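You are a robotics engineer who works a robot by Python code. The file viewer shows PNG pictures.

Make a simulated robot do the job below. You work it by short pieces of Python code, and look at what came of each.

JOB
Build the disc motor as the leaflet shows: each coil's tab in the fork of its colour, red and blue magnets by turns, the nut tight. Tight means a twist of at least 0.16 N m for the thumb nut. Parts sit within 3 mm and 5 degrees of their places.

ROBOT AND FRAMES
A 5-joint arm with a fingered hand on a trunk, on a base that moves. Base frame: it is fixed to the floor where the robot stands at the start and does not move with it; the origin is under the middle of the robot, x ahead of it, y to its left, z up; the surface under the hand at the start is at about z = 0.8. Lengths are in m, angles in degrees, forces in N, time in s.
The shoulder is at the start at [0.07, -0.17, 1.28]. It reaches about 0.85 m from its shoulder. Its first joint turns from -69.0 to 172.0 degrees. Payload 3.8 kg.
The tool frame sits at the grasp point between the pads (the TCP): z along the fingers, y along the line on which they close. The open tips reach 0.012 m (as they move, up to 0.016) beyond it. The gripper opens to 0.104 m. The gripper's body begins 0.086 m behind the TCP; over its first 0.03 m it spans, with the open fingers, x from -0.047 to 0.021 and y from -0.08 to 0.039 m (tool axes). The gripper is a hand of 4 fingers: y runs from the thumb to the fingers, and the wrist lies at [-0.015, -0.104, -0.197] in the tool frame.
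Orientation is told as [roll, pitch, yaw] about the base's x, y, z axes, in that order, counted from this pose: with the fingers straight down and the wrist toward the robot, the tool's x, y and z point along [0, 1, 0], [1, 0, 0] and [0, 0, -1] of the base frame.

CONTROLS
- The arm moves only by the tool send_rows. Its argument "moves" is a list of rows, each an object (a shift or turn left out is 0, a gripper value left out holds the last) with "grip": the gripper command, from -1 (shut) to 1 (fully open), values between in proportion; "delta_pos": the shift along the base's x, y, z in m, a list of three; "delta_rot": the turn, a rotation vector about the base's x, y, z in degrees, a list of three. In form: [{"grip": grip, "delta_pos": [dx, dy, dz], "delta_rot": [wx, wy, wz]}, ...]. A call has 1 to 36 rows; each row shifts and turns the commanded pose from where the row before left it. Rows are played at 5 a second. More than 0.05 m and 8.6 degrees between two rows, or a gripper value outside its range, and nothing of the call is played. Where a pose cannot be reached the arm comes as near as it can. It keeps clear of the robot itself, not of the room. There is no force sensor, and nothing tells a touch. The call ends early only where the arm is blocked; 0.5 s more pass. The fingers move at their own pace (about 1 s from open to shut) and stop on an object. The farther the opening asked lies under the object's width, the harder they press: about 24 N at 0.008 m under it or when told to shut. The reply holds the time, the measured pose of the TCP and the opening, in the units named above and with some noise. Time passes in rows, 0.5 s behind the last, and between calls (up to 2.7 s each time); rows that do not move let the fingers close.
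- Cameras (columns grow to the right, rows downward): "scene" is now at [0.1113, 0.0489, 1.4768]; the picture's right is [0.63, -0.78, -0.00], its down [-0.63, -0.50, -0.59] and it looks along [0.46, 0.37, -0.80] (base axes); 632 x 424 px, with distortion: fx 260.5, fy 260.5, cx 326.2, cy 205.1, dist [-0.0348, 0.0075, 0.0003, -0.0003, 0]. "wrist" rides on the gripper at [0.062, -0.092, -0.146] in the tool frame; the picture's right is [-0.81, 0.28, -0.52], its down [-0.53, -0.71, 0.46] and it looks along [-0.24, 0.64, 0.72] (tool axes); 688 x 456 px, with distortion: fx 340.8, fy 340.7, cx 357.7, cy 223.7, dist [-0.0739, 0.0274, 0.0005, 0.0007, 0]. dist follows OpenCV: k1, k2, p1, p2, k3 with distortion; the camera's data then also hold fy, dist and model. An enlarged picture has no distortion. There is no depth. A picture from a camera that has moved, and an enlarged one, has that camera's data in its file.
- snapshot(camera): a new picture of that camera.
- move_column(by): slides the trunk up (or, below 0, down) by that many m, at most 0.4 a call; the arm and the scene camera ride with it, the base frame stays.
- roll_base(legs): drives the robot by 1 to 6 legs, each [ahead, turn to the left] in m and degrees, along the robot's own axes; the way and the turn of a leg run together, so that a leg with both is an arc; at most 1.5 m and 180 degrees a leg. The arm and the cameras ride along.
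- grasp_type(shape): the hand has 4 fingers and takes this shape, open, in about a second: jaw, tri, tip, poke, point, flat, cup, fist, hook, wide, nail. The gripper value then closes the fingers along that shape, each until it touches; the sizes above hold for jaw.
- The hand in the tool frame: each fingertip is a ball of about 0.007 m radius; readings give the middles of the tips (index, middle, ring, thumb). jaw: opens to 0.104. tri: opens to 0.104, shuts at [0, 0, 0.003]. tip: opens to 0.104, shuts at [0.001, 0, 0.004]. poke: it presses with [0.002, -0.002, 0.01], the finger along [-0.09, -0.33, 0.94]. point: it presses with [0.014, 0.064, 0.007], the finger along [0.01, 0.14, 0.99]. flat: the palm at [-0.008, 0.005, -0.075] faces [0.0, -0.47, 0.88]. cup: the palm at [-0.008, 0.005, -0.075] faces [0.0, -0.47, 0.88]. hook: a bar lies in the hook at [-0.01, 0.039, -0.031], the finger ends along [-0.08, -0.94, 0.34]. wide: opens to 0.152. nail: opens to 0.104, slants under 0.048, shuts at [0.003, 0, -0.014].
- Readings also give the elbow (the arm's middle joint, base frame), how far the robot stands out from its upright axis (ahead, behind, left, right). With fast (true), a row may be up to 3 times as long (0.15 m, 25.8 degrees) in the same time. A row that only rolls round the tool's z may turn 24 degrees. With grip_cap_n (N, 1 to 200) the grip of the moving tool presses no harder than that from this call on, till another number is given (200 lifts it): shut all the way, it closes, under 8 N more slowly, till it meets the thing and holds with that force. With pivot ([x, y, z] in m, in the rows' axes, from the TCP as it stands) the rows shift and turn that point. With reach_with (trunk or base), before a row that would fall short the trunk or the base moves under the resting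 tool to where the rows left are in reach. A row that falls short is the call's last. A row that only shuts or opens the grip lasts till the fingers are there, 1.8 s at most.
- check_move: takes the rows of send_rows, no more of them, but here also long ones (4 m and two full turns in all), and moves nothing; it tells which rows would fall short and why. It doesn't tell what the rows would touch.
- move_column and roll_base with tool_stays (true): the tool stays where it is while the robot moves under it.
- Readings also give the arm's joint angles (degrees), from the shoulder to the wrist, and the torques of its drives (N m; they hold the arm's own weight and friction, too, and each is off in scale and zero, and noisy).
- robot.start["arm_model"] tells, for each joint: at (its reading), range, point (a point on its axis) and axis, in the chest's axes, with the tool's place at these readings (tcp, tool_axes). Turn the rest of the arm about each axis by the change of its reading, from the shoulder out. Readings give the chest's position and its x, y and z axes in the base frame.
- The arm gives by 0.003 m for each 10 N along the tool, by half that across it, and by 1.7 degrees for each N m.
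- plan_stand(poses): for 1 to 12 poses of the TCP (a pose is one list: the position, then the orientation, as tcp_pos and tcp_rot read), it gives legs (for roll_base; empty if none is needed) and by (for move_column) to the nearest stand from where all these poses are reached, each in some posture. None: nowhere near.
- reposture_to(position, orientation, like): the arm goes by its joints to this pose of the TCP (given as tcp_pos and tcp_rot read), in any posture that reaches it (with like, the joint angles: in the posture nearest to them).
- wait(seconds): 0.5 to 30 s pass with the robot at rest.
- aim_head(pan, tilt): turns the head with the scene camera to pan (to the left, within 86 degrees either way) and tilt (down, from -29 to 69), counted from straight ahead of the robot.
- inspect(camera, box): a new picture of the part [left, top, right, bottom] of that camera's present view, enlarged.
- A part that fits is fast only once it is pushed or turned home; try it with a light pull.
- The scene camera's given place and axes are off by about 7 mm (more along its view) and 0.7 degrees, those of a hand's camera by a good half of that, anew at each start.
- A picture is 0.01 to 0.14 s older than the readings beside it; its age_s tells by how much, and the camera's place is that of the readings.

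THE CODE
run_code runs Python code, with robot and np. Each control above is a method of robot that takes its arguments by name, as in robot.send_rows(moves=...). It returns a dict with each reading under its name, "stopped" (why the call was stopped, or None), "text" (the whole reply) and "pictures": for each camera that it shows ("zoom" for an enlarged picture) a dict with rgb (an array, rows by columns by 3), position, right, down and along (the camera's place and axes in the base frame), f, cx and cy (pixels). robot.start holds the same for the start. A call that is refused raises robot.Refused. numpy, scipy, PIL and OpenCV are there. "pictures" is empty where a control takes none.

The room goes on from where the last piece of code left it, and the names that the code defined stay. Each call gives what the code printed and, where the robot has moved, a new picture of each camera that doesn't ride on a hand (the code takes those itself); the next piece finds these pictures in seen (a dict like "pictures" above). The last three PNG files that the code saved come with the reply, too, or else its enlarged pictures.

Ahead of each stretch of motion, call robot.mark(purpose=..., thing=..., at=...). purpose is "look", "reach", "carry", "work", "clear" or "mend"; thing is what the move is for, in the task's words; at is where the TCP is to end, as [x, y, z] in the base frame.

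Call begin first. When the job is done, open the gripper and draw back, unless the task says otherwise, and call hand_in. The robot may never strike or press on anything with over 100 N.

Request:
begin()

```text
The code runs in /workdir/runs/start0.
clock: 0.0
tcp_pos: [0.6346, -0.1524, 1.152]
tcp_rot: [0.3, 0.0, 0.1]
gripper_width: 0.1036
shape: jaw
fingertips: [[0.0059, 0.0577, 0.0037], [-0.0114, 0.0593, 0.0045], [-0.0282, 0.0587, 0.0005], [0.0003, -0.0581, 0.0023]]
joint angles: [56.2, -0.3, 0.0, 95.2, 0.0, -114.4, 0.1]
joint torques: [16.69, 0.29, 0.29, 3.74, -0.05, 0.74, 0.05]
elbow: [0.3684, -0.1685, 1.1143]
trunk travel left (down, up): [-0.732, 0.208]
robot x, y, heading: [0.0022, -0.0011, -0.1]
stands out: [0.711, 0.272, 0.309, 0.309]
chest position: [-0.0001, -0.0003, 1.28]
chest axes: [[1.0, 0.0, -0.0001], [0.0, 1.0, 0.0001], [0.0001, -0.0001, 1.0]]
head pan, tilt: [38.7, 53.6]
at 0 s; pictures: scene
```

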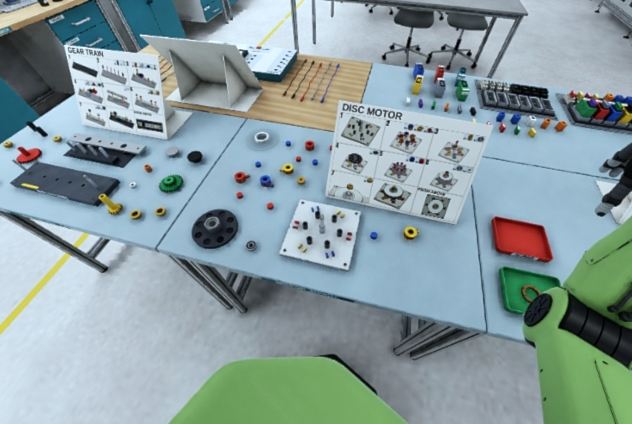

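```python
import json
from PIL import Image
print(robot.start.keys())
print(robot.start['arm_model'])
s=robot.start['pictures']['scene']
print({k:v for k,v in s.items() if k!='rgb'})
def sv(p,n,scale=1):
    im=Image.fromarray(p['rgb'])
    if scale!=1: im=im.resize((int(im.width*scale),int(im.height*scale)),Image.LANCZOS)
    im.save(n)
r=robot.inspect(camera='scene',box=[320,92,500,232])
print(r['text'])
z=r['pictures']['zoom']; print({k:v for k,v in z.items() if k!='rgb'}, z['rgb'].shape)
sv(z,'leaf.png',1.5)
r=robot.inspect(camera='scene',box=[180,120,440,290])
z2=r['pictures']['zoom']; sv(z2,'parts.png',1.5)
```

```text
dict_keys(['stopped', 'text', 'clock', 'tcp_pos', 'tcp_rot', 'gripper_width', 'shape', 'fingertips', 'joint angles', 'joint torques', 'elbow', 'trunk travel left (down, up)', 'robot x, y, heading', 'stands out', 'chest position', 'chest axes', 'head pan, tilt', 'pictures', 'arm_model'])
{'at': [56.22, -0.26, 0.0, 95.19, 0.0, -114.4, 0.1], 'range': [[-66.0, 170.0], [-23.0, 147.0], [0.0, 0.0], [2.0, 144.0], [0.0, 0.0], [-115.0, 115.0], [-172.0, 172.0]], 'point': [[0.0699, -0.1003, 0.0001], [0.0699, -0.1694, 0.0001], [0.1546, -0.169, -0.0565], [0.3686, -0.1679, -0.164], [0.438, -0.1678, -0.0986], [0.5303, -0.1679, 0.0707], [0.5634, -0.1676, 0.0268]], 'axis': [[0.0, -1.0, 0.0001], [-0.5559, -0.0001, -0.8312], [0.0, 0.0, 0.0], [0.0038, -1.0, -0.0024], [0.0, 0.0, 0.0], [0.0038, -1.0, -0.0024], [0.6019, 0.0042, -0.7985]], 'slides': [False, False, False, False, False, False, False], 'tcp': [0.6347, -0.1519, -0.1265], 'tool_axes': [[-0.0024, 1.0, 0.0034], [1.0, 0.0024, 0.0001], [0.0001, 0.0034, -1.0]]}
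{'position': array([0.1113, 0.0489, 1.4768]), 'right': array([ 6.252e-01, -7.805e-01, -1.000e-04]), 'down': array([-0.628 , -0.5029, -0.5939]), 'along': array([ 0.4634,  0.3714, -0.8045]), 'f': 260.5, 'cx': 326.2, 'cy': 205.1, 'fy': 260.5, 'dist': array([-0.0348,  0.0075,  0.0003, -0.0003,  0.    ]), 'model': 'radial', 'age_s': 0.078}
2.95 times; it has an f, cx and cy of its own
{'position': array([0.1113, 0.0489, 1.4768]), 'right': array([ 6.252e-01, -7.805e-01, -1.000e-04]), 'down': array([-0.628 , -0.5029, -0.5939]), 'along': array([ 0.4634,  0.3714, -0.8045]), 'f': 768.6, 'cx': 63.3, 'cy': 340.8, 'age_s': 0.078} (421, 632, 3)
at 0 s; pictures: leaf.png, parts.png
```

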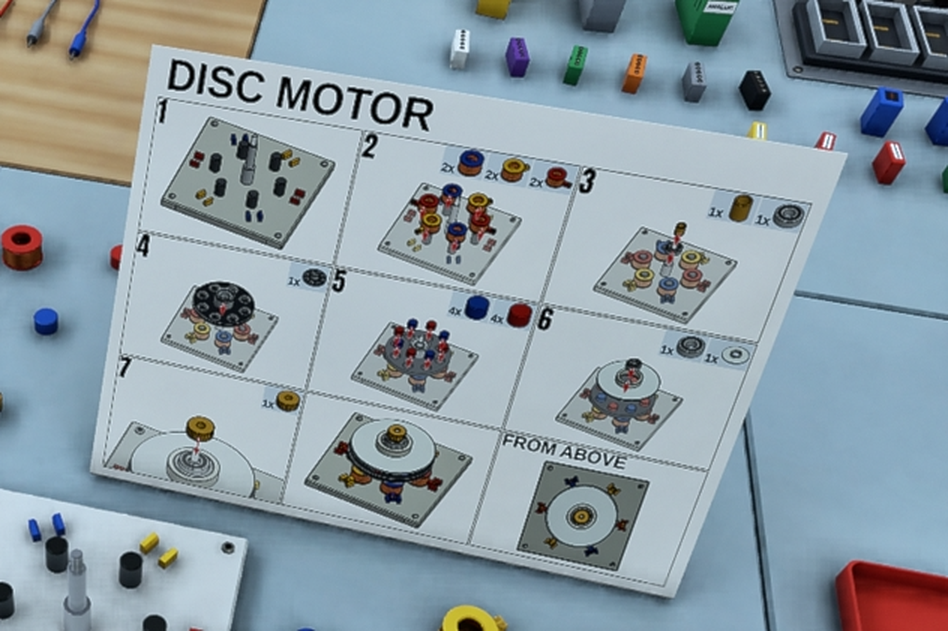

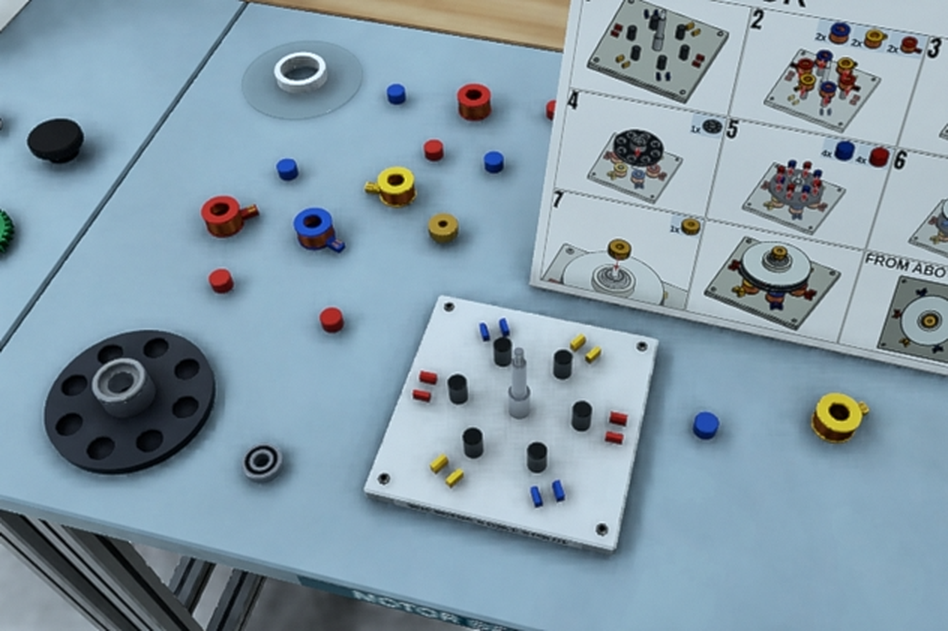

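```python
def zoom(box,name=None,cam='scene',scale=1.5):
    r=robot.inspect(camera=cam,box=list(box))
    z=r['pictures']['zoom']
    if name: sv(z,name,scale)
    return z
zl1=zoom([335,105,440,175],'a.png',2)
zl2=zoom([385,115,490,185],'b.png',2)
zl3=zoom([325,150,430,220],'c.png',2)
```

```text
Traceback (most recent call last):
  File "code2", line 7, in <module>
    zl1=zoom([335,105,440,175],'a.png',2)
  File "code2", line 3, in zoom
    r=robot.inspect(camera=cam,box=list(box))
Refused: no such camera
at 0 s; pictures: none, as the robot has not moved
```

```python
zl4=zoom([375,160,480,230],'a.png',2)
zp1=zoom([225,125,330,215],'b.png',2)
zp2=zoom([270,195,375,275],'c.png',2)
```

```text
Traceback (most recent call last):
  File "code3", line 2, in <module>
    zl4=zoom([375,160,480,230],'a.png',2)
  File "code2", line 3, in zoom
    r=robot.inspect(camera=cam,box=list(box))
Refused: no such camera
at 0 s; pictures: none, as the robot has not moved
```

```python
def zoom(box,name=None,scale=1.5,cam='scene'):
    r=robot.inspect(camera=cam,box=[int(b) for b in box])
    z=r['pictures']['zoom']
    if name: sv(z,name,scale)
    return z
zl1=zoom([335,105,440,175],'a.png',2)
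zl2=zoom([385,115,490,185],'b.png',2)
zl3=zoom([325,150,430,220],'c.png',2)
```

```text
at 0 s; pictures: a.png, b.png, c.png
```

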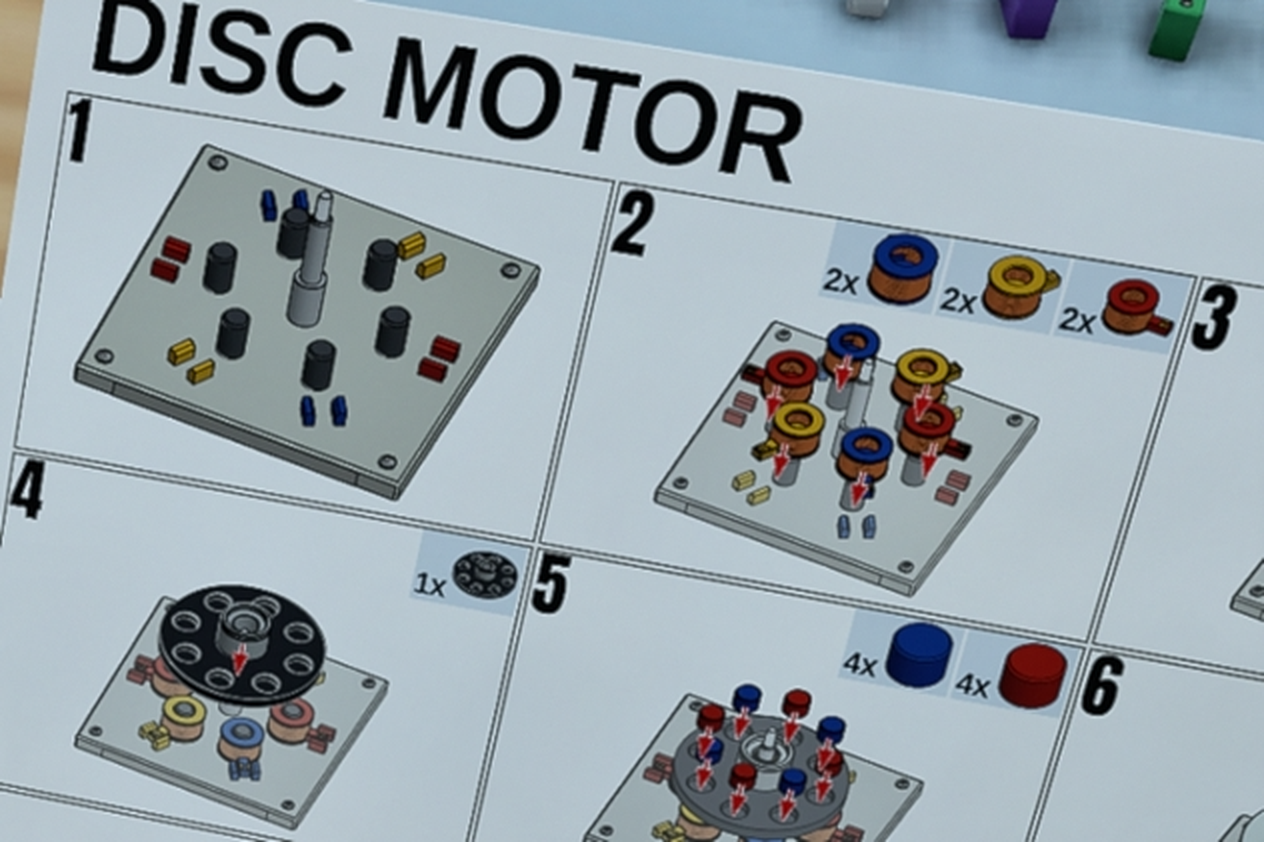

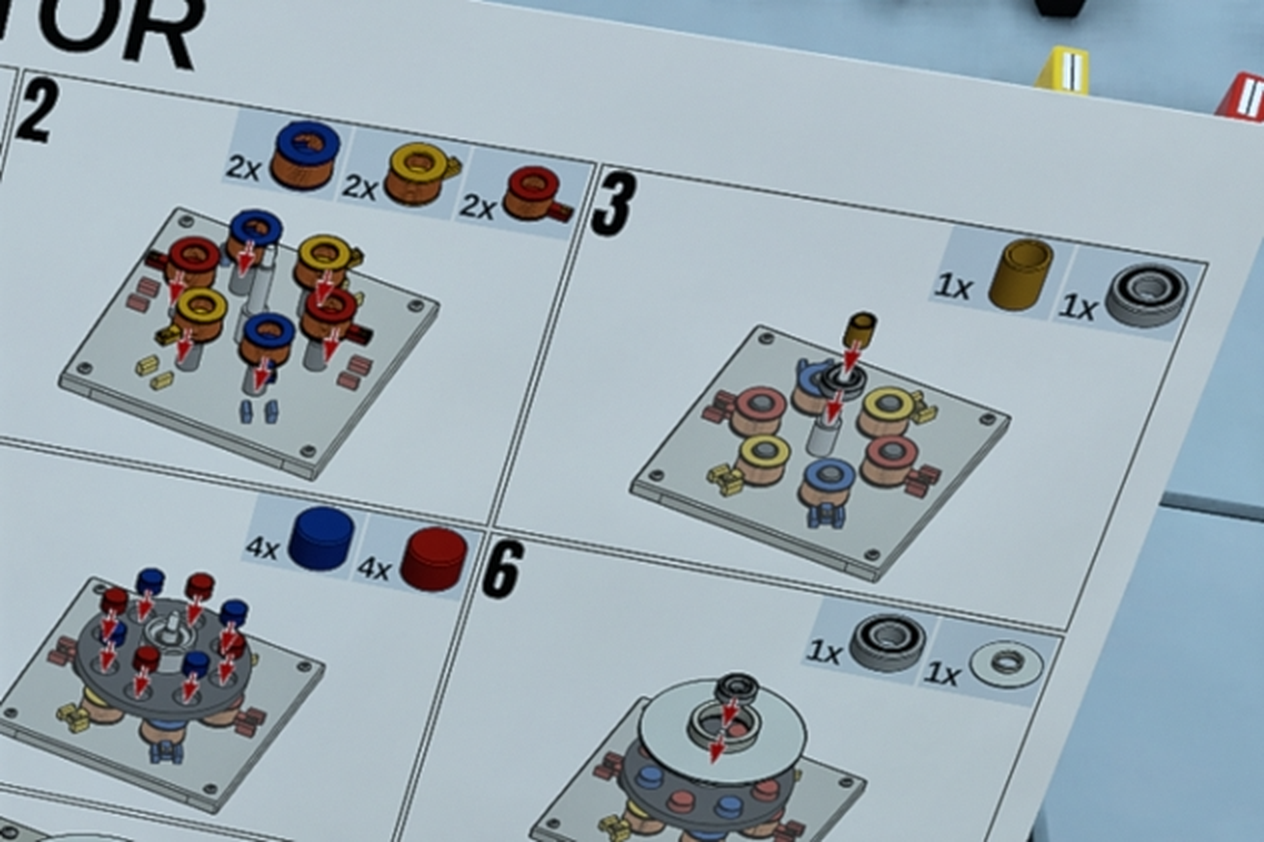

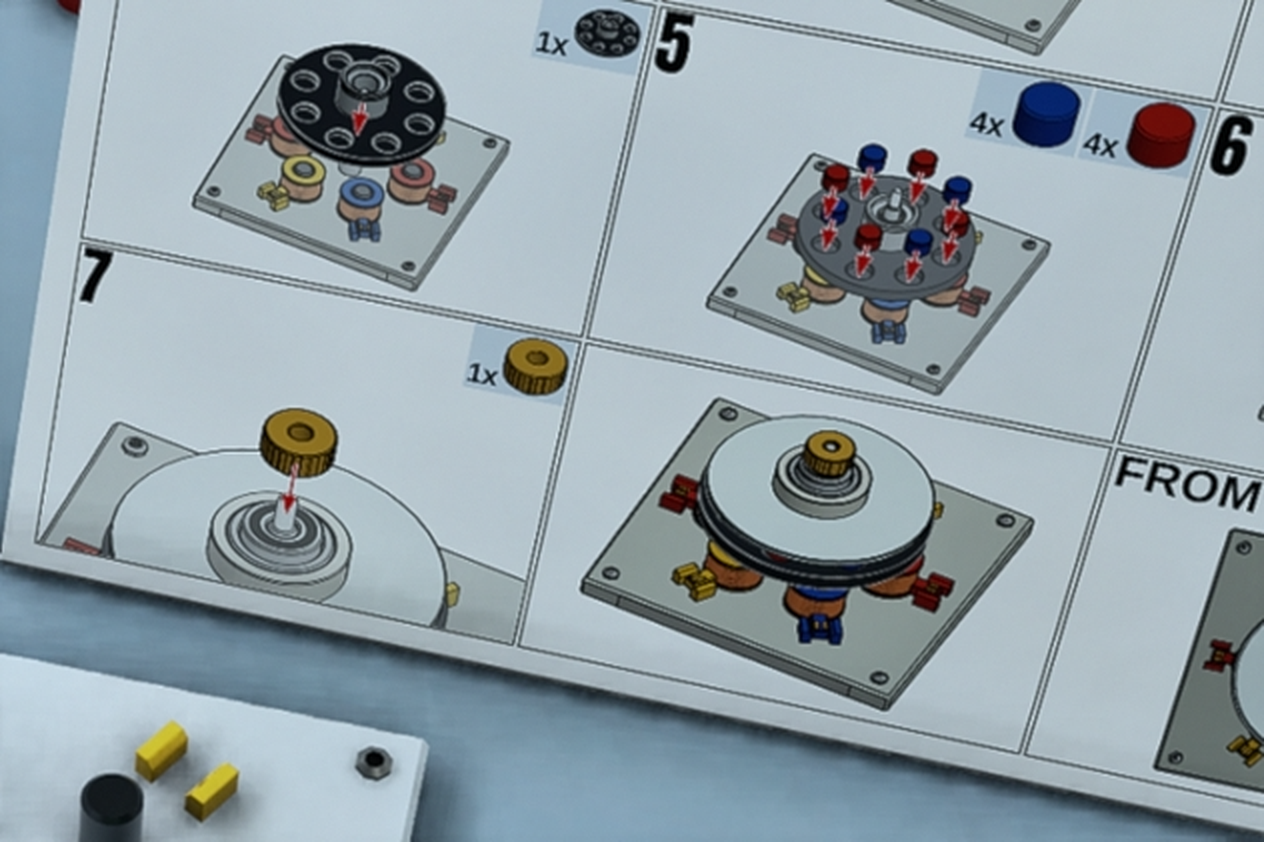

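```python
zl4=zoom([375,160,480,230],'a.png',2)
zp1=zoom([225,125,330,215],'b.png',2)
zp2=zoom([270,195,375,275],'c.png',2)
```

```text
at 0 s; pictures: a.png, b.png, c.png
```

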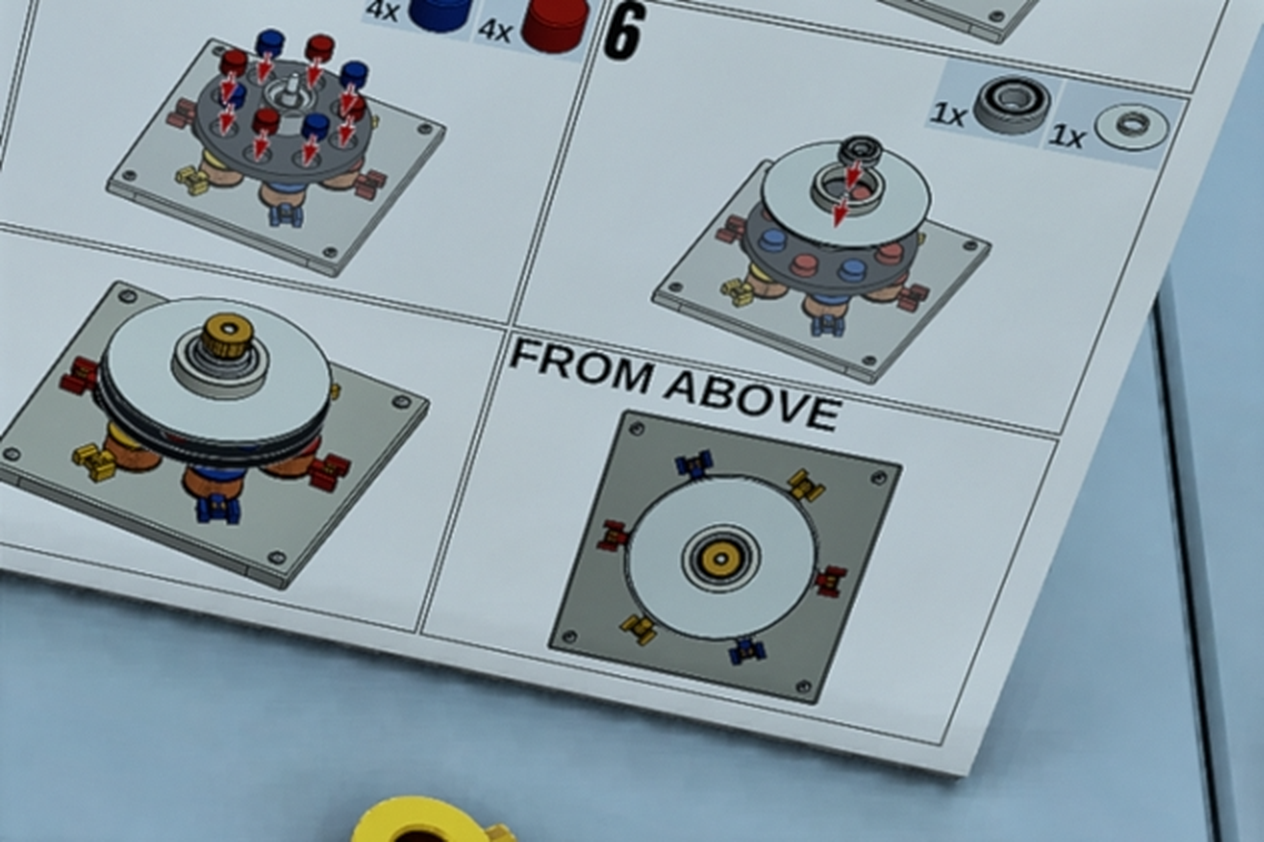

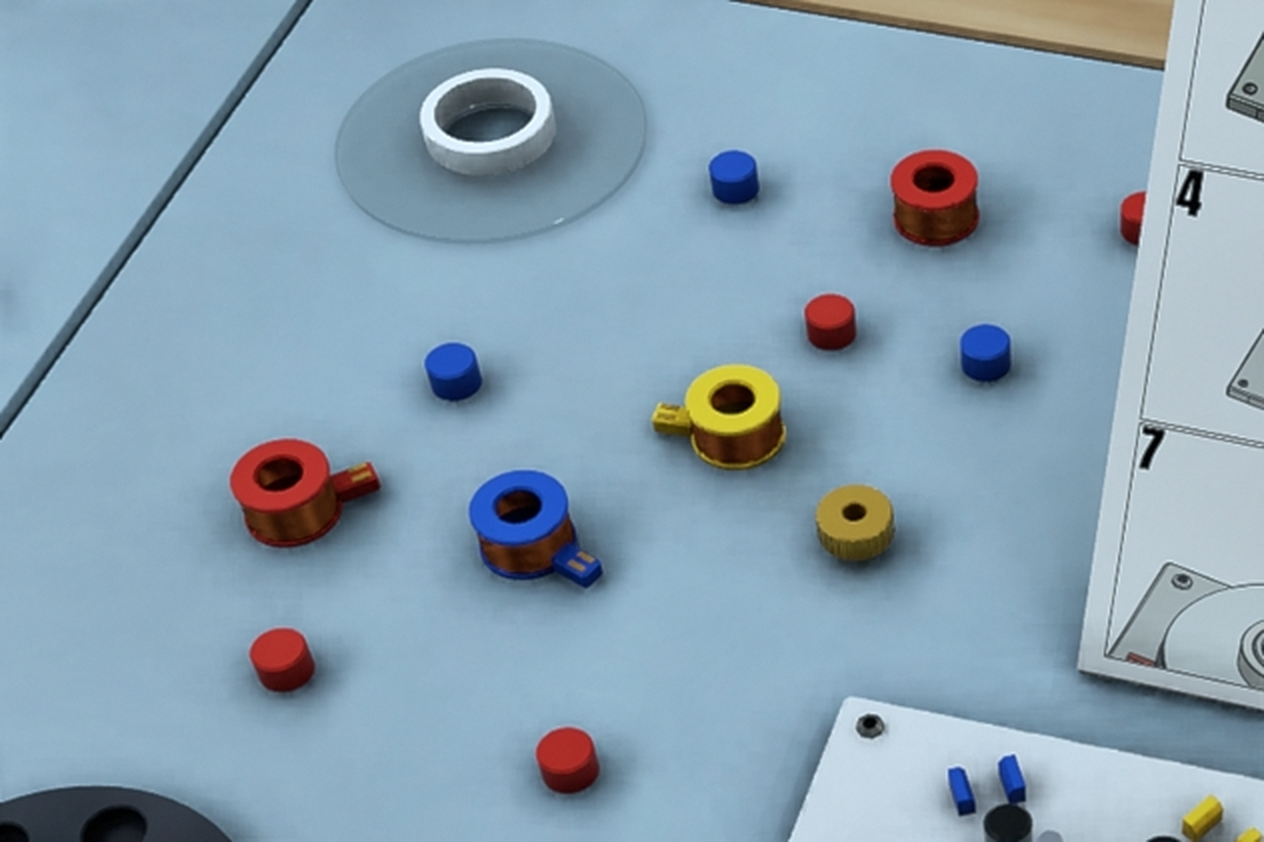

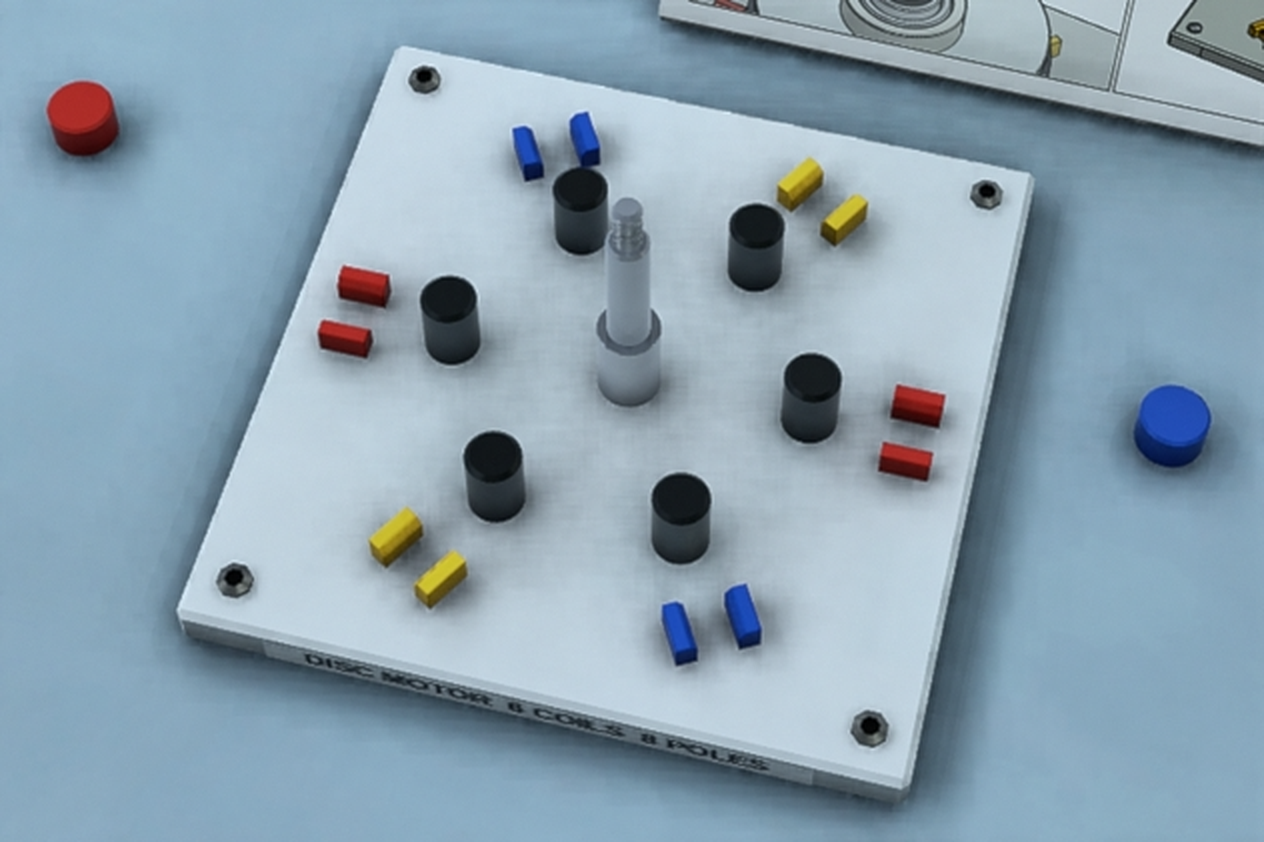

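```python
import cv2
def ray(p,u,v):
    f=p['f'];fy=p.get('fy',f)
    if 'dist' in p:
        K=np.array([[f,0,p['cx']],[0,fy,p['cy']],[0,0,1.]])
        x,y=cv2.undistortPoints(np.array([[[u,v]]],float),K,np.array(p['dist'],float))[0,0]
    else: x,y=(u-p['cx'])/f,(v-p['cy'])/fy
    d=x*np.array(p['right'])+y*np.array(p['down'])+np.array(p['along'])
    return np.array(p['position'],float),d/np.linalg.norm(d)
def onz(p,u,v,z):
    o,d=ray(p,u,v); return o+d*(z-o[2])/d[2]
def proj(p,P):
    P=np.atleast_2d(P)-np.array(p['position'])
    x=P@p['right']/(P@p['along']); y=P@p['down']/(P@p['along'])
    if 'dist' in p:
        k1,k2,p1,p2,k3=p['dist']; r2=x*x+y*y; c=1+k1*r2+k2*r2*r2+k3*r2**3
        x,y=x*c+2*p1*x*y+p2*(r2+2*x*x), y*c+p1*(r2+2*y*y)+2*p2*x*y
    return np.stack([p['f']*x+p['cx'],p.get('fy',p['f'])*y+p['cy']],1).squeeze()
S0=s
for n,(u,v) in dict(plateFL=(280,254),plateFR=(349,270),plateBR=(360,212),plateBL=(301,200),rotor=(214,230),bearing=(251,246),cover=(262,139),yel2=(410,234),leafL=(325,197),leafR=(456,225),edgeL=(157,250),edgeR=(485,333),backL=(248,119),backR=(484,158),redcoil=(310,147)).items():
    print(n,onz(s,u,v,0.8).round(3))
w=robot.snapshot(camera='wrist')['pictures']['wrist']; sv(w,'w.png',1.5)
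print({k:v for k,v in w.items() if k!='rgb'})
sv(s,'s.png',2)
zr=zoom([175,195,280,265],'c.png',2)
```

```text
plateFL [0.284 0.356 0.8  ]
plateFR [0.368 0.175 0.8  ]
plateBR [0.547 0.261 0.8  ]
plateBL [0.466 0.439 0.8  ]
rotor [0.215 0.568 0.8  ]
bearing [0.25  0.439 0.8  ]
cover [0.597 0.767 0.8  ]
yel2 [0.574 0.098 0.8  ]
leafL [0.525 0.385 0.8  ]
leafR [0.692 0.001 0.8  ]
edgeL [0.068 0.643 0.8  ]
edgeR [ 0.442 -0.176  0.8  ]
backL [0.651 0.913 0.8  ]
backR [1.048 0.034 0.8  ]
redcoil [0.68  0.585 0.8  ]
{'position': array([ 0.5426, -0.092 ,  1.2999]), 'right': array([ 0.2784, -0.8116,  0.5136]), 'down': array([-0.7121, -0.5332, -0.4566]), 'along': array([ 0.6445, -0.2386, -0.7264]), 'f': 340.8, 'cx': 357.7, 'cy': 223.7, 'fy': 340.7, 'dist': array([-0.0739,  0.0274,  0.0005,  0.0007,  0.    ]), 'model': 'radial', 'age_s': 0.091}
at 0 s; pictures: w.png, s.png, c.png
```

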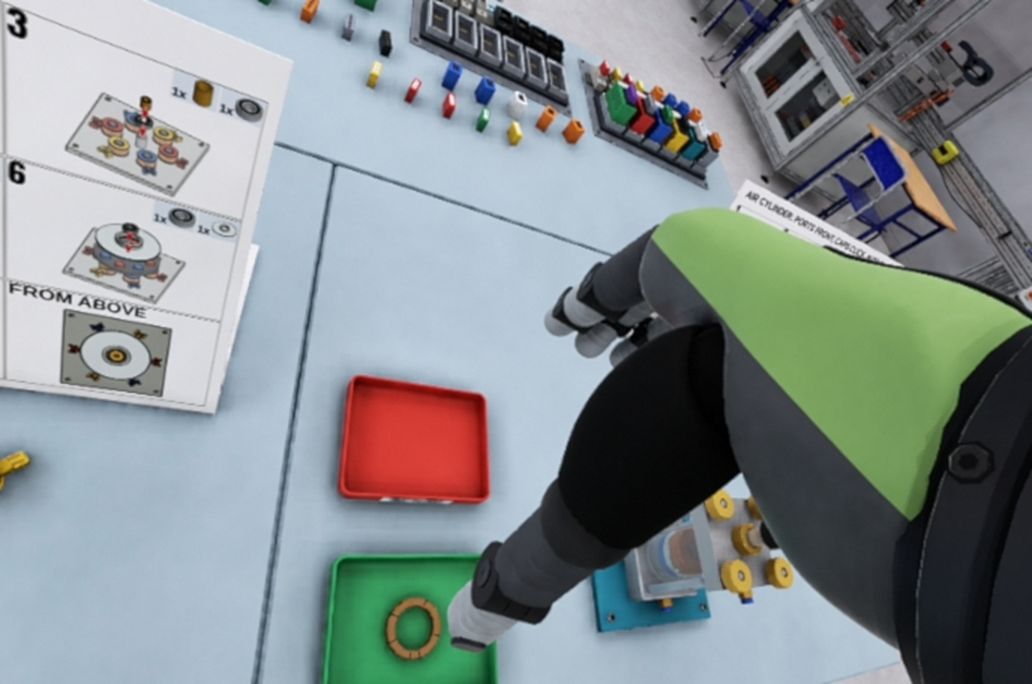

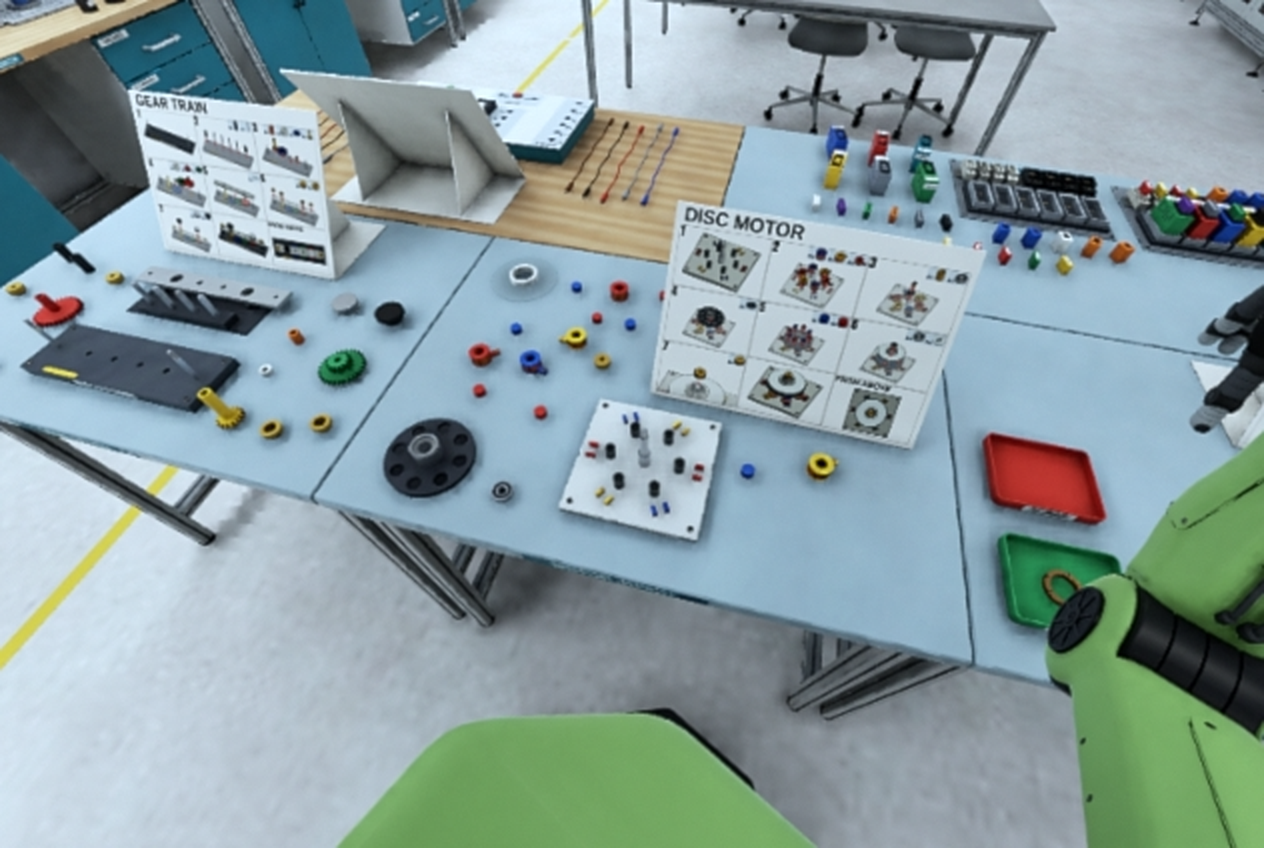

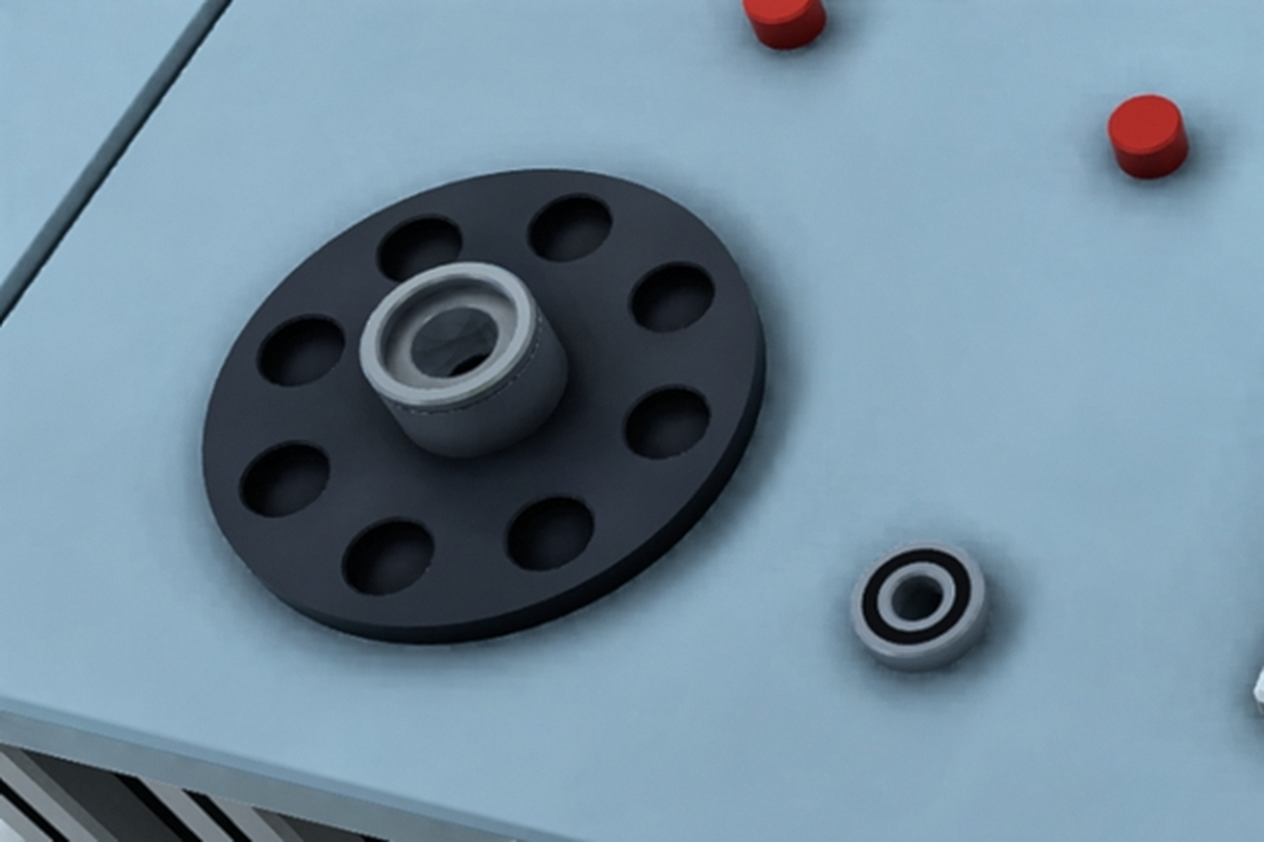

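```python
from scipy.spatial.transform import Rotation as Rot
from scipy.optimize import least_squares
AM=robot.start['arm_model']
JI=[0,1,3,5,6]
Q0=np.array(AM['at'])[JI]; RNG=np.array(AM['range'])[JI]
PT=np.array(AM['point'])[JI]; AX=np.array(AM['axis'])[JI]; AX/=np.linalg.norm(AX,axis=1)[:,None]
T0=np.array(AM['tcp']); R0=np.array(AM['tool_axes']).T
u_,_,vt_=np.linalg.svd(R0); R0=u_@vt_
RD=np.array([[0,1,0],[1,0,0],[0,0,-1.]]).T
def rodr(a,t):
    K=np.array([[0,-a[2],a[1]],[a[2],0,-a[0]],[-a[1],a[0],0]]); return np.eye(3)+np.sin(t)*K+(1-np.cos(t))*K@K
def fk(q,full=False):
    R=np.eye(3);t=np.zeros(3);pts=[]
    for i in range(5):
        pts.append(R@PT[i]+t)
        Ri=rodr(AX[i],np.radians(q[i]-Q0[i])); ti=PT[i]-Ri@PT[i]
        t=R@ti+t; R=R@Ri
    if full: return R@T0+t,R@R0,pts
    return R@T0+t,R@R0
def rpy2R(rpy): return Rot.from_euler('xyz',rpy,degrees=True).as_matrix()@RD
def R2rpy(R): return Rot.from_matrix(R@RD.T).as_euler('xyz',degrees=True)
print(fk(Q0),R2rpy(fk(Q0)[1]))
def ik_down(p,q0=None,zdir=(0,0,-1)):
    def f(q):
        t,R=fk(q); return np.r_[(t-p)*10,R[:,2]-zdir]
    best=None
    for q in ([q0] if q0 is not None else [[20,10,70,-60,0],[10,40,80,-60,40],[30,-10,60,-50,-30]]):
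        r=least_squares(f,np.clip(q,RNG[:,0]+1e-3,RNG[:,1]-1e-3),bounds=(RNG[:,0],RNG[:,1]))
        if best is None or r.cost<best.cost: best=r
        if r.cost<1e-8: break
    return best.x,best.cost
for cz in [1.1,1.2,1.3,1.4,1.48]:
    print('chest',cz)
    for x in [0.3,0.4,0.5,0.6,0.7]:
        row=[]
        for y in [0.15,0.1,0.05,0,-0.05,-0.1,-0.15,-0.2,-0.25,-0.3,-0.4,-0.5,-0.6]:
            q,c=ik_down(np.array([x,y,0.82-cz]))
            row.append('%5.0f'%R2rpy(fk(q)[1])[2] if c<1e-6 else '    .')
        print(x,''.join(row))
```

```text
(array([ 0.6347, -0.1519, -0.1265]), array([[-2.40014920e-03,  9.99997115e-01,  9.59191865e-05],
       [ 9.99991340e-01,  2.39980921e-03,  3.40009054e-03],
       [ 3.39985054e-03,  1.04079080e-04, -9.99994215e-01]])) [ 0.19479746 -0.00596329  0.13749907]
chest 1.1
0.3     .    .    .    .    .    .    .    .    .    .    .    .    .
0.4     .    .    .    .    .    .    .    .    .    .    .    .    .
0.5     .    .    .   39   27   14    1  -12  -24  -37  -63  -86  -96
0.6     .    .   39   30   21   11    1   -9  -19  -29  -47  -61  -66
0.7     .   33   29   22   16    8    1   -7  -14  -22  -34  -41    .
chest 1.2
0.3     .    .    .    .    .    .    .    .    .    .    .    .    .
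0.4     .    .    .    .   27   14    1  -11  -24  -38  -76    .    .
0.5     .    .    .   35   23   12    1  -10  -21  -33  -57  -80  -92
0.6     .    .   36   28   19   10    1   -8  -17  -26  -44  -58  -63
0.7     .   32   27   21   15    8    1   -7  -14  -21  -33    .    .
chest 1.3
0.3     .    .    .    .    .    8    1   -6  -14  -21  -54    .    .
0.4     .    .    .    .   20   10    1   -8  -18  -28  -54  -97 -130
0.5     .    .    .   28   19   10    1   -8  -17  -26  -46  -67  -79
0.6     .   39   32   24   16    9    1   -7  -15  -23  -38  -51    .
0.7     .    .    .   19   13    7    1   -6  -12  -18    .    .    .
chest 1.4
0.3     .    .    .    .   12    6    0   -5  -10  -16  -30 -117    .
0.4     .    .    .   23   15    8    1   -6  -14  -21  -38  -61  -85
0.5     .    .   31   23   15    8    1   -7  -14  -21  -37  -53    .
0.6     .   32   27   21   14    7    1   -6  -13  -20  -32    .    .
0.7     .    .    .    .    .    .    .    .    .    .    .    .    .
chest 1.48
0.3     .    .    .   16   11    5    0   -5  -10  -15  -27  -45  -75
0.4     .    .   27   20   13    7    1   -6  -12  -18  -32  -49    .
0.5     .   33   27   20   13    7    1   -6  -12  -19  -32    .    .
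0.6     .    .    .    .    .    .    .    .    .    .    .    .    .
0.7     .    .    .    .    .    .    .    .    .    .    .    .    .
at 0 s; pictures: none, as the robot has not moved
```

```python
def cm(rows):
    r=robot.check_move(moves=rows); return r
r=cm([{'delta_rot':[0,0,-2]}]*10); print(r.keys()); print(r['text'])
print(cm([{'delta_pos':[-0.1,0,-0.25]}])['text'])
print(cm([{'delta_pos':[-0.1,0,-0.25]}]+[{'delta_pos':[0,-0.01,0]}]*8)['text'])
print(cm([{'delta_pos':[-0.1,0,-0.25]},{'delta_pos':[0,-0.15,0],'delta_rot':[0,0,-26]}]+[{'delta_rot':[0,0,-2]}]*8)['text'])
```

```text
dict_keys(['stopped', 'text', 'every row is in reach', 'fingertips at the last pose, as now bent (base frame)', 'pictures'])
every row is in reach
fingertips at the last pose, as now bent (base frame): [[0.691, -0.166, 1.15], [0.687, -0.182, 1.149], [0.681, -0.198, 1.153], [0.579, -0.132, 1.151]]
every row is in reach
fingertips at the last pose, as now bent (base frame): [[0.593, -0.146, 0.9], [0.594, -0.163, 0.899], [0.594, -0.18, 0.903], [0.476, -0.152, 0.901]]
would fall short: row 3, 4, 5, 6, 7, 8, 9 (row 3: the arm can't take that pose from this posture; short by 0.013 m and 1.0 degrees; no clear posture reaches the last pose from here; it does with the tool turned by [-11.0, -11.0, 0.0] degrees about the base axes; with reach_with the robot looks for a place from which the rows are in reach)
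fingertips at the last pose, as now bent (base frame): [[0.593, -0.226, 0.9], [0.594, -0.243, 0.899], [0.594, -0.26, 0.903], [0.476, -0.232, 0.901]]
would fall short: row 2, 3, 7, 8, 9, 10 (row 2: the arm can't take that pose from this posture; short by 0.097 m and 16.0 degrees; no clear posture reaches the last pose from here; it does with the base 0.2 m ahead and 0.0 to the left; with reach_with the robot looks for a place from which the rows are in reach)
fingertips at the last pose, as now bent (base frame): [[0.582, -0.336, 0.9], [0.571, -0.35, 0.899], [0.56, -0.362, 0.903], [0.491, -0.263, 0.901]]
at 0 s; pictures: scene
```

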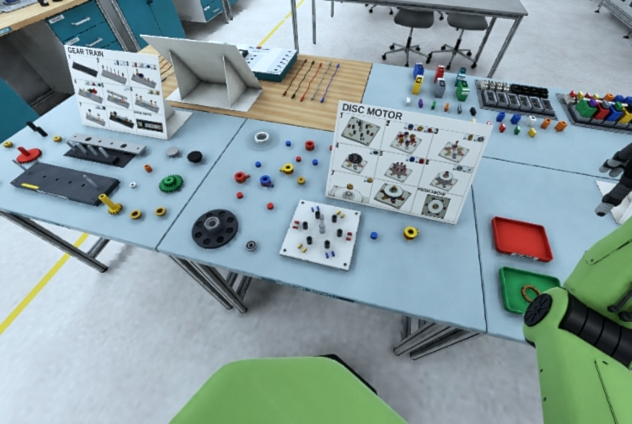

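```python
def Rz(d): return Rot.from_euler('z',d,degrees=True).as_matrix()
def ik6(p,R,q0,cz0=1.35,w=1.0):
    # p: x,y relative to the robot, z absolute. unknown q and chest z
    def f(v):
        t,Rr=fk(v[:5]); t=t+[0,0,v[5]]
        return np.r_[(t-p)*10,Rot.from_matrix(Rr@R.T).as_rotvec()*w]
    lo=np.r_[RNG[:,0],0.55];hi=np.r_[RNG[:,1],1.488]
    r=least_squares(f,np.clip(np.r_[q0,cz0],lo+1e-4,hi-1e-4),bounds=(lo,hi),x_scale=[30,30,30,30,30,0.1])
    return r.x[:5],r.x[5],r.cost
import time
t0=time.time()
yaws=list(range(-20,-181,-10))
print('         ',''.join('%6d'%y for y in yaws))
for (x,y) in [(0.2,-0.45),(0.2,-0.55),(0.3,-0.4),(0.3,-0.45),(0.3,-0.5),(0.3,-0.55),(0.3,-0.6),(0.35,-0.45),(0.35,-0.55),(0.4,-0.4),(0.4,-0.5),(0.4,-0.6),(0.45,-0.5),(0.5,-0.5)]:
    row=[];q=np.array([10,35,70,-60,40.]);cz=1.4
    for yaw in yaws:
        q1,cz1,c=ik6(np.array([x,y,0.82]),Rz(yaw)@RD,q,cz)
        if c<1e-7: q,cz=q1,cz1
        row.append('%6.3f'%cz1 if c<1e-7 else '     .')
    print('%4.2f %4.2f'%(x,y),''.join(row),q.round(0))
print(time.time()-t0)
```

```text
-20   -30   -40   -50   -60   -70   -80   -90  -100  -110  -120  -130  -140  -150  -160  -170  -180
0.20 -0.45  1.464     .     .     .     . 1.301 1.329 1.348 1.366 1.388 1.416 1.454     .     .     .     .     . [-17.  28.  82. -89. 132.]
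0.20 -0.55  1.403 1.424 1.467     .     . 1.402 1.427 1.444 1.462 1.480     .     .     .     .     .     .     . [-16.  34.  64. -63. 115.]
0.30 -0.40      . 1.403 1.328 1.306 1.292 1.279 1.266 1.256     .     .     .     .     . 1.424     .     .     . [   3.   21.   72. -107.  143.]
0.30 -0.45  1.310 1.296 1.272     .     . 1.340 1.333 1.329 1.329 1.336 1.352 1.379 1.419 1.467     .     .     . [ 10.  23.  51. -91. 139.]
0.30 -0.50  1.318 1.309 1.292     .     . 1.393 1.386 1.384 1.385 1.392 1.405 1.426 1.452 1.474 1.474     .     . [ 30.  27.  10. -73. 140.]
0.30 -0.55  1.316 1.311 1.300     .     .     . 1.432 1.427 1.426 1.429 1.437 1.447 1.456 1.455 1.438     .     . [ 35.  32.   5. -72. 134.]
0.30 -0.60  1.303 1.303 1.298     .     .     . 1.469 1.458 1.451 1.448 1.445 1.442 1.434 1.417 1.392     .     . [ 39.  38.   3. -74. 128.]
0.35 -0.45      .     . 1.462 1.390 1.355 1.331 1.313 1.298 1.288 1.284     .     . 1.350 1.403 1.448 1.447     . [ 39.  23.   4. -79. 149.]
0.35 -0.55  1.277 1.274 1.275     .     .     .     .     . 1.391 1.386 1.386 1.390 1.398 1.402 1.394 1.371     . [ 44.  34.   5. -84. 139.]
0.40 -0.40      .     . 1.385 1.320 1.273 1.228     .     .     .     .     .     .     .     .     . 1.421     . [ 36.  19.  24. -95. 154.]
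0.40 -0.50      .     .     . 1.468 1.407 1.368 1.339 1.314 1.293 1.276 1.266     . 1.287 1.323 1.354 1.359     . [ 42.  29.  18. -95. 144.]
0.40 -0.60      .     .     .     .     . 1.449 1.415 1.387 1.363 1.341 1.321 1.300 1.280 1.258 1.233 1.200     . [  47.   42.   34. -115.  130.]
0.45 -0.50      .     .     . 1.454 1.384 1.333 1.289 1.243 1.186     .     .     .     .     .     .     . 1.250 [  53.   31.   21. -111.  149.]
0.50 -0.50      .     .     . 1.425 1.346 1.277 1.198     .     .     .     .     .     .     .     .     .     . [ 20.  37.  87. -97.  70.]
10.582046031951904
at 0 s; pictures: none, as the robot has not moved
```

```python
p0=np.array([0.6346,-0.1524,1.152])
for yaw in [-5,-10,-20,-40,10,20]:
    q,cz,c=ik6(p0,Rz(yaw)@RD,Q0,1.28); t,R=fk(q)
    print(yaw,q.round(1),round(cz,3),c,(t+[0,0,cz]-p0).round(4),R2rpy(R).round(1))
def short(t): return t.split('\nfingertips')[0]
for yaw in [-10,-20,-30,-40,-60,10,20,30]:
    print(yaw,short(cm([{'delta_rot':[0,0,yaw]}])['text']))
print(short(cm([{'delta_rot':[0,0,-2]}]*30)['text']))
print(short(cm([{'delta_rot':[0,0,2]}]*30)['text']))
print(short(cm([{'delta_pos':[0,-0.005,0]}]*30)['text']))
```

```text
-5 [ 4.480e+01  1.000e-01  9.680e+01 -1.047e+02  4.200e+00] 1.365 0.0012865366181344642 [-0.     -0.0009  0.    ] [ 2.4  0.2 -3.4]
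-10 [  43.8    0.5   96.7 -103.9    8.3] 1.373 0.004793737667732867 [-0.     -0.0017 -0.    ] [ 4.6  0.7 -6.9]
-20 [  43.3    1.1   96.3 -104.2   16.6] 1.379 0.018250897200107676 [-0.0001 -0.0033 -0.    ] [  8.7   2.6 -14. ]
-40 [  42.5    2.2   93.3 -105.4   34.1] 1.401 0.06685849091343084 [-0.0004 -0.0062  0.    ] [ 15.3   9.9 -28.8]
10 [  43.5   -0.9   95.6 -102.5   -8.2] 1.382 0.004108433686351976 [-0.      0.0016 -0.    ] [-4.3  0.6  7.2]
20 [  43.6   -1.6   94.1 -102.4  -16.6] 1.389 0.016656158701747005 [-0.0001  0.0031  0.    ] [-8.4  2.4 14.4]
-10 would fall short: row 1 (row 1: joint 4 at its end (1 is at the shoulder); short by 0.001 m and 9.0 degrees; no clear posture reaches the last pose from here; with reach_with the robot looks for a place from which the rows are in reach)
-20 would fall short: row 1 (row 1: joint 4 at its end (1 is at the shoulder); short by 0.001 m and 19.0 degrees; no clear posture reaches the last pose from here; with reach_with the robot looks for a place from which the rows are in reach)
-30 would fall short: row 1 (row 1: joint 4 at its end (1 is at the shoulder); short by 0.001 m and 29.0 degrees; no clear posture reaches the last pose from here; with reach_with the robot looks for a place from which the rows are in reach)
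-40 would fall short: row 1 (row 1: joint 4 at its end (1 is at the shoulder); short by 0.001 m and 39.0 degrees; no clear posture reaches the last pose from here; with reach_with the robot looks for a place from which the rows are in reach)
-60 would fall short: row 1 (row 1: joint 4 at its end (1 is at the shoulder); short by 0.001 m and 59.0 degrees; no clear posture reaches the last pose from here; with reach_with the robot looks for a place from which the rows are in reach)
10 would fall short: row 1 (row 1: joint 4 at its end (1 is at the shoulder); short by 0.001 m and 9.0 degrees; no clear posture reaches the last pose from here; with reach_with the robot looks for a place from which the rows are in reach)
20 would fall short: row 1 (row 1: joint 4 at its end (1 is at the shoulder); short by 0.001 m and 19.0 degrees; no clear posture reaches the last pose from here; with reach_with the robot looks for a place from which the rows are in reach)
30 would fall short: row 1 (row 1: joint 4 at its end (1 is at the shoulder); short by 0.001 m and 29.0 degrees; no clear posture reaches the last pose from here; with reach_with the robot looks for a place from which the rows are in reach)
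every row is in reach
every row is in reach
would fall short: row 3, 6, 9, 12, 15, 18, 21, 24, 27, 30 (row 3: joint 4 at its end (1 is at the shoulder); short by 0.007 m and 1.0 degrees; no clear posture reaches the last pose from here; with reach_with the robot looks for a place from which the rows are in reach)
at 0 s; pictures: scene
```

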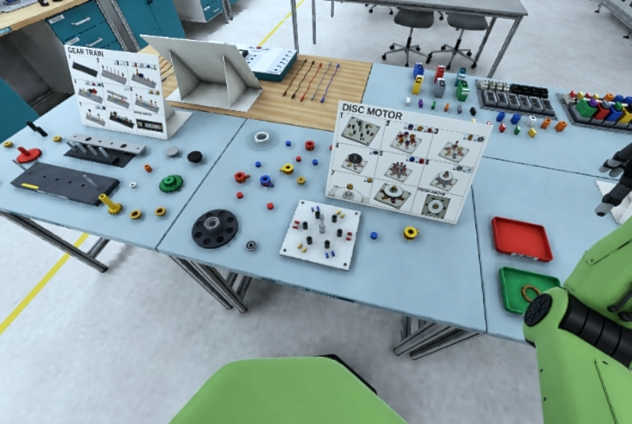

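```python
def rows_from(poses,p,R,grip=None):
    rows=[]
    for (p1,R1) in poses:
        rows.append({'delta_pos':[float(x) for x in (p1-p)],'delta_rot':[float(x) for x in Rot.from_matrix(R1@R.T).as_rotvec(degrees=True)]})
        p,R=p1,R1
    return rows
def jpath(qa,qb,cz,n):
    out=[]
    for s_ in np.linspace(0,1,n+1)[1:]:
        t,R=fk(qa+(qb-qa)*s_); out.append((t+[0,0,cz],R))
    return out
ps,Rs=fk(Q0); ps=ps+[0,0,1.28]
P=np.array([0.45,-0.5,0.82])
q,c=ik_down(P-[0,0,1.28],[15,40,80,-90,80]); yw=R2rpy(fk(q)[1])[2]; print(q,c,yw)
base=jpath(Q0,q,1.28,16)
print(short(cm(rows_from(base,ps,Rs))['text']))
for sg in [1,-1]:
    poses=base+[(P,Rz(yw+sg*5*k)@RD) for k in range(1,8)]
    print([round(ik6(P,Rz(yw+sg*5*k)@RD,q,1.28)[1],3) for k in range(1,8)])
    print(short(cm(rows_from(poses,ps,Rs))['text']))
    for k in range(1,8):
        print(k,short(cm(rows_from(base+[(P,Rz(yw+sg*5*k)@RD)],ps,Rs))['text'])[:200])
```

```text
[  7.92907312  36.59520379  86.88649223 -88.44894041  78.87186917] 2.0943818685309314e-23 -82.01212223646962
every row is in reach
[np.float64(1.302), np.float64(1.324), np.float64(1.347), np.float64(1.373), np.float64(1.402), np.float64(1.437), np.float64(1.483)]
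every row is in reach
1 every row is in reach
2 would fall short: row 17 (row 17: the arm can't take that pose from this posture; short by 0.002 m and 6.0 degrees; the last pose is in reach with the trunk moved by 0.05 m; with reach_with the robot 
3 would fall short: row 17 (row 17: the arm can't take that pose from this posture; short by 0.002 m and 12.0 degrees; no clear posture reaches the last pose from here; with reach_with the robot looks f
4 would fall short: row 17 (row 17: the arm can't take that pose from this posture; short by 0.002 m and 17.0 degrees; the last pose is in reach with the trunk moved by 0.1 m; with reach_with the robot 
5 would fall short: row 17 (row 17: the arm can't take that pose from this posture; short by 0.001 m and 23.0 degrees; no clear posture reaches the last pose from here; it does with the base 0.1 m ahead
6 would fall short: row 17 (row 17: the arm can't take that pose from this posture; short by 0.002 m and 26.0 degrees; the last pose is in reach with the trunk moved by 0.15 m; with reach_with the robot
7 would fall short: row 17 (row 17: the arm can't take that pose from this posture; short by 0.002 m and 32.0 degrees; the last pose is in reach with the trunk moved by 0.2 m; with reach_with the robot 
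[np.float64(1.257), np.float64(1.233), np.float64(1.206), np.float64(1.174), np.float64(1.187), np.float64(1.199), np.float64(1.21)]
would fall short: row 19, 21, 23 (row 19: the arm can't take that pose from this posture; short by 0.003 m and 5.0 degrees; no clear posture reaches the last pose from here; it does with the base 0.2 m ahead and 0.0 to the left and the trunk moved by 0.15; with reach_with the robot looks for a place from which the rows are in reach)
1 every row is in reach
2 would fall short: row 17 (row 17: the arm can't take that pose from this posture; short by 0.003 m and 4.0 degrees; the last pose is in reach with the trunk moved by -0.05 m; with reach_with the robot
3 would fall short: row 17 (row 17: the arm can't take that pose from this posture; short by 0.002 m and 12.0 degrees; no clear posture reaches the last pose from here; with reach_with the robot looks f
4 would fall short: row 17 (row 17: the arm can't take that pose from this posture; short by 0.002 m and 17.0 degrees; the last pose is in reach with the trunk moved by -0.1 m; with reach_with the robot
5 would fall short: row 17 (row 17: the arm can't take that pose from this posture; short by 0.002 m and 23.0 degrees; no clear posture reaches the last pose from here; with reach_with the robot looks f
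6 would fall short: row 17 (row 17: the arm can't take that pose from this posture; short by 0.002 m and 26.0 degrees; no clear posture reaches the last pose from here; it does with the base 0.2 m ahead
7 would fall short: row 17 (row 17: the arm can't take that pose from this posture; short by 0.002 m and 32.0 degrees; no clear posture reaches the last pose from here; it does with the base 0.2 m ahead
at 0 s; pictures: scene
```

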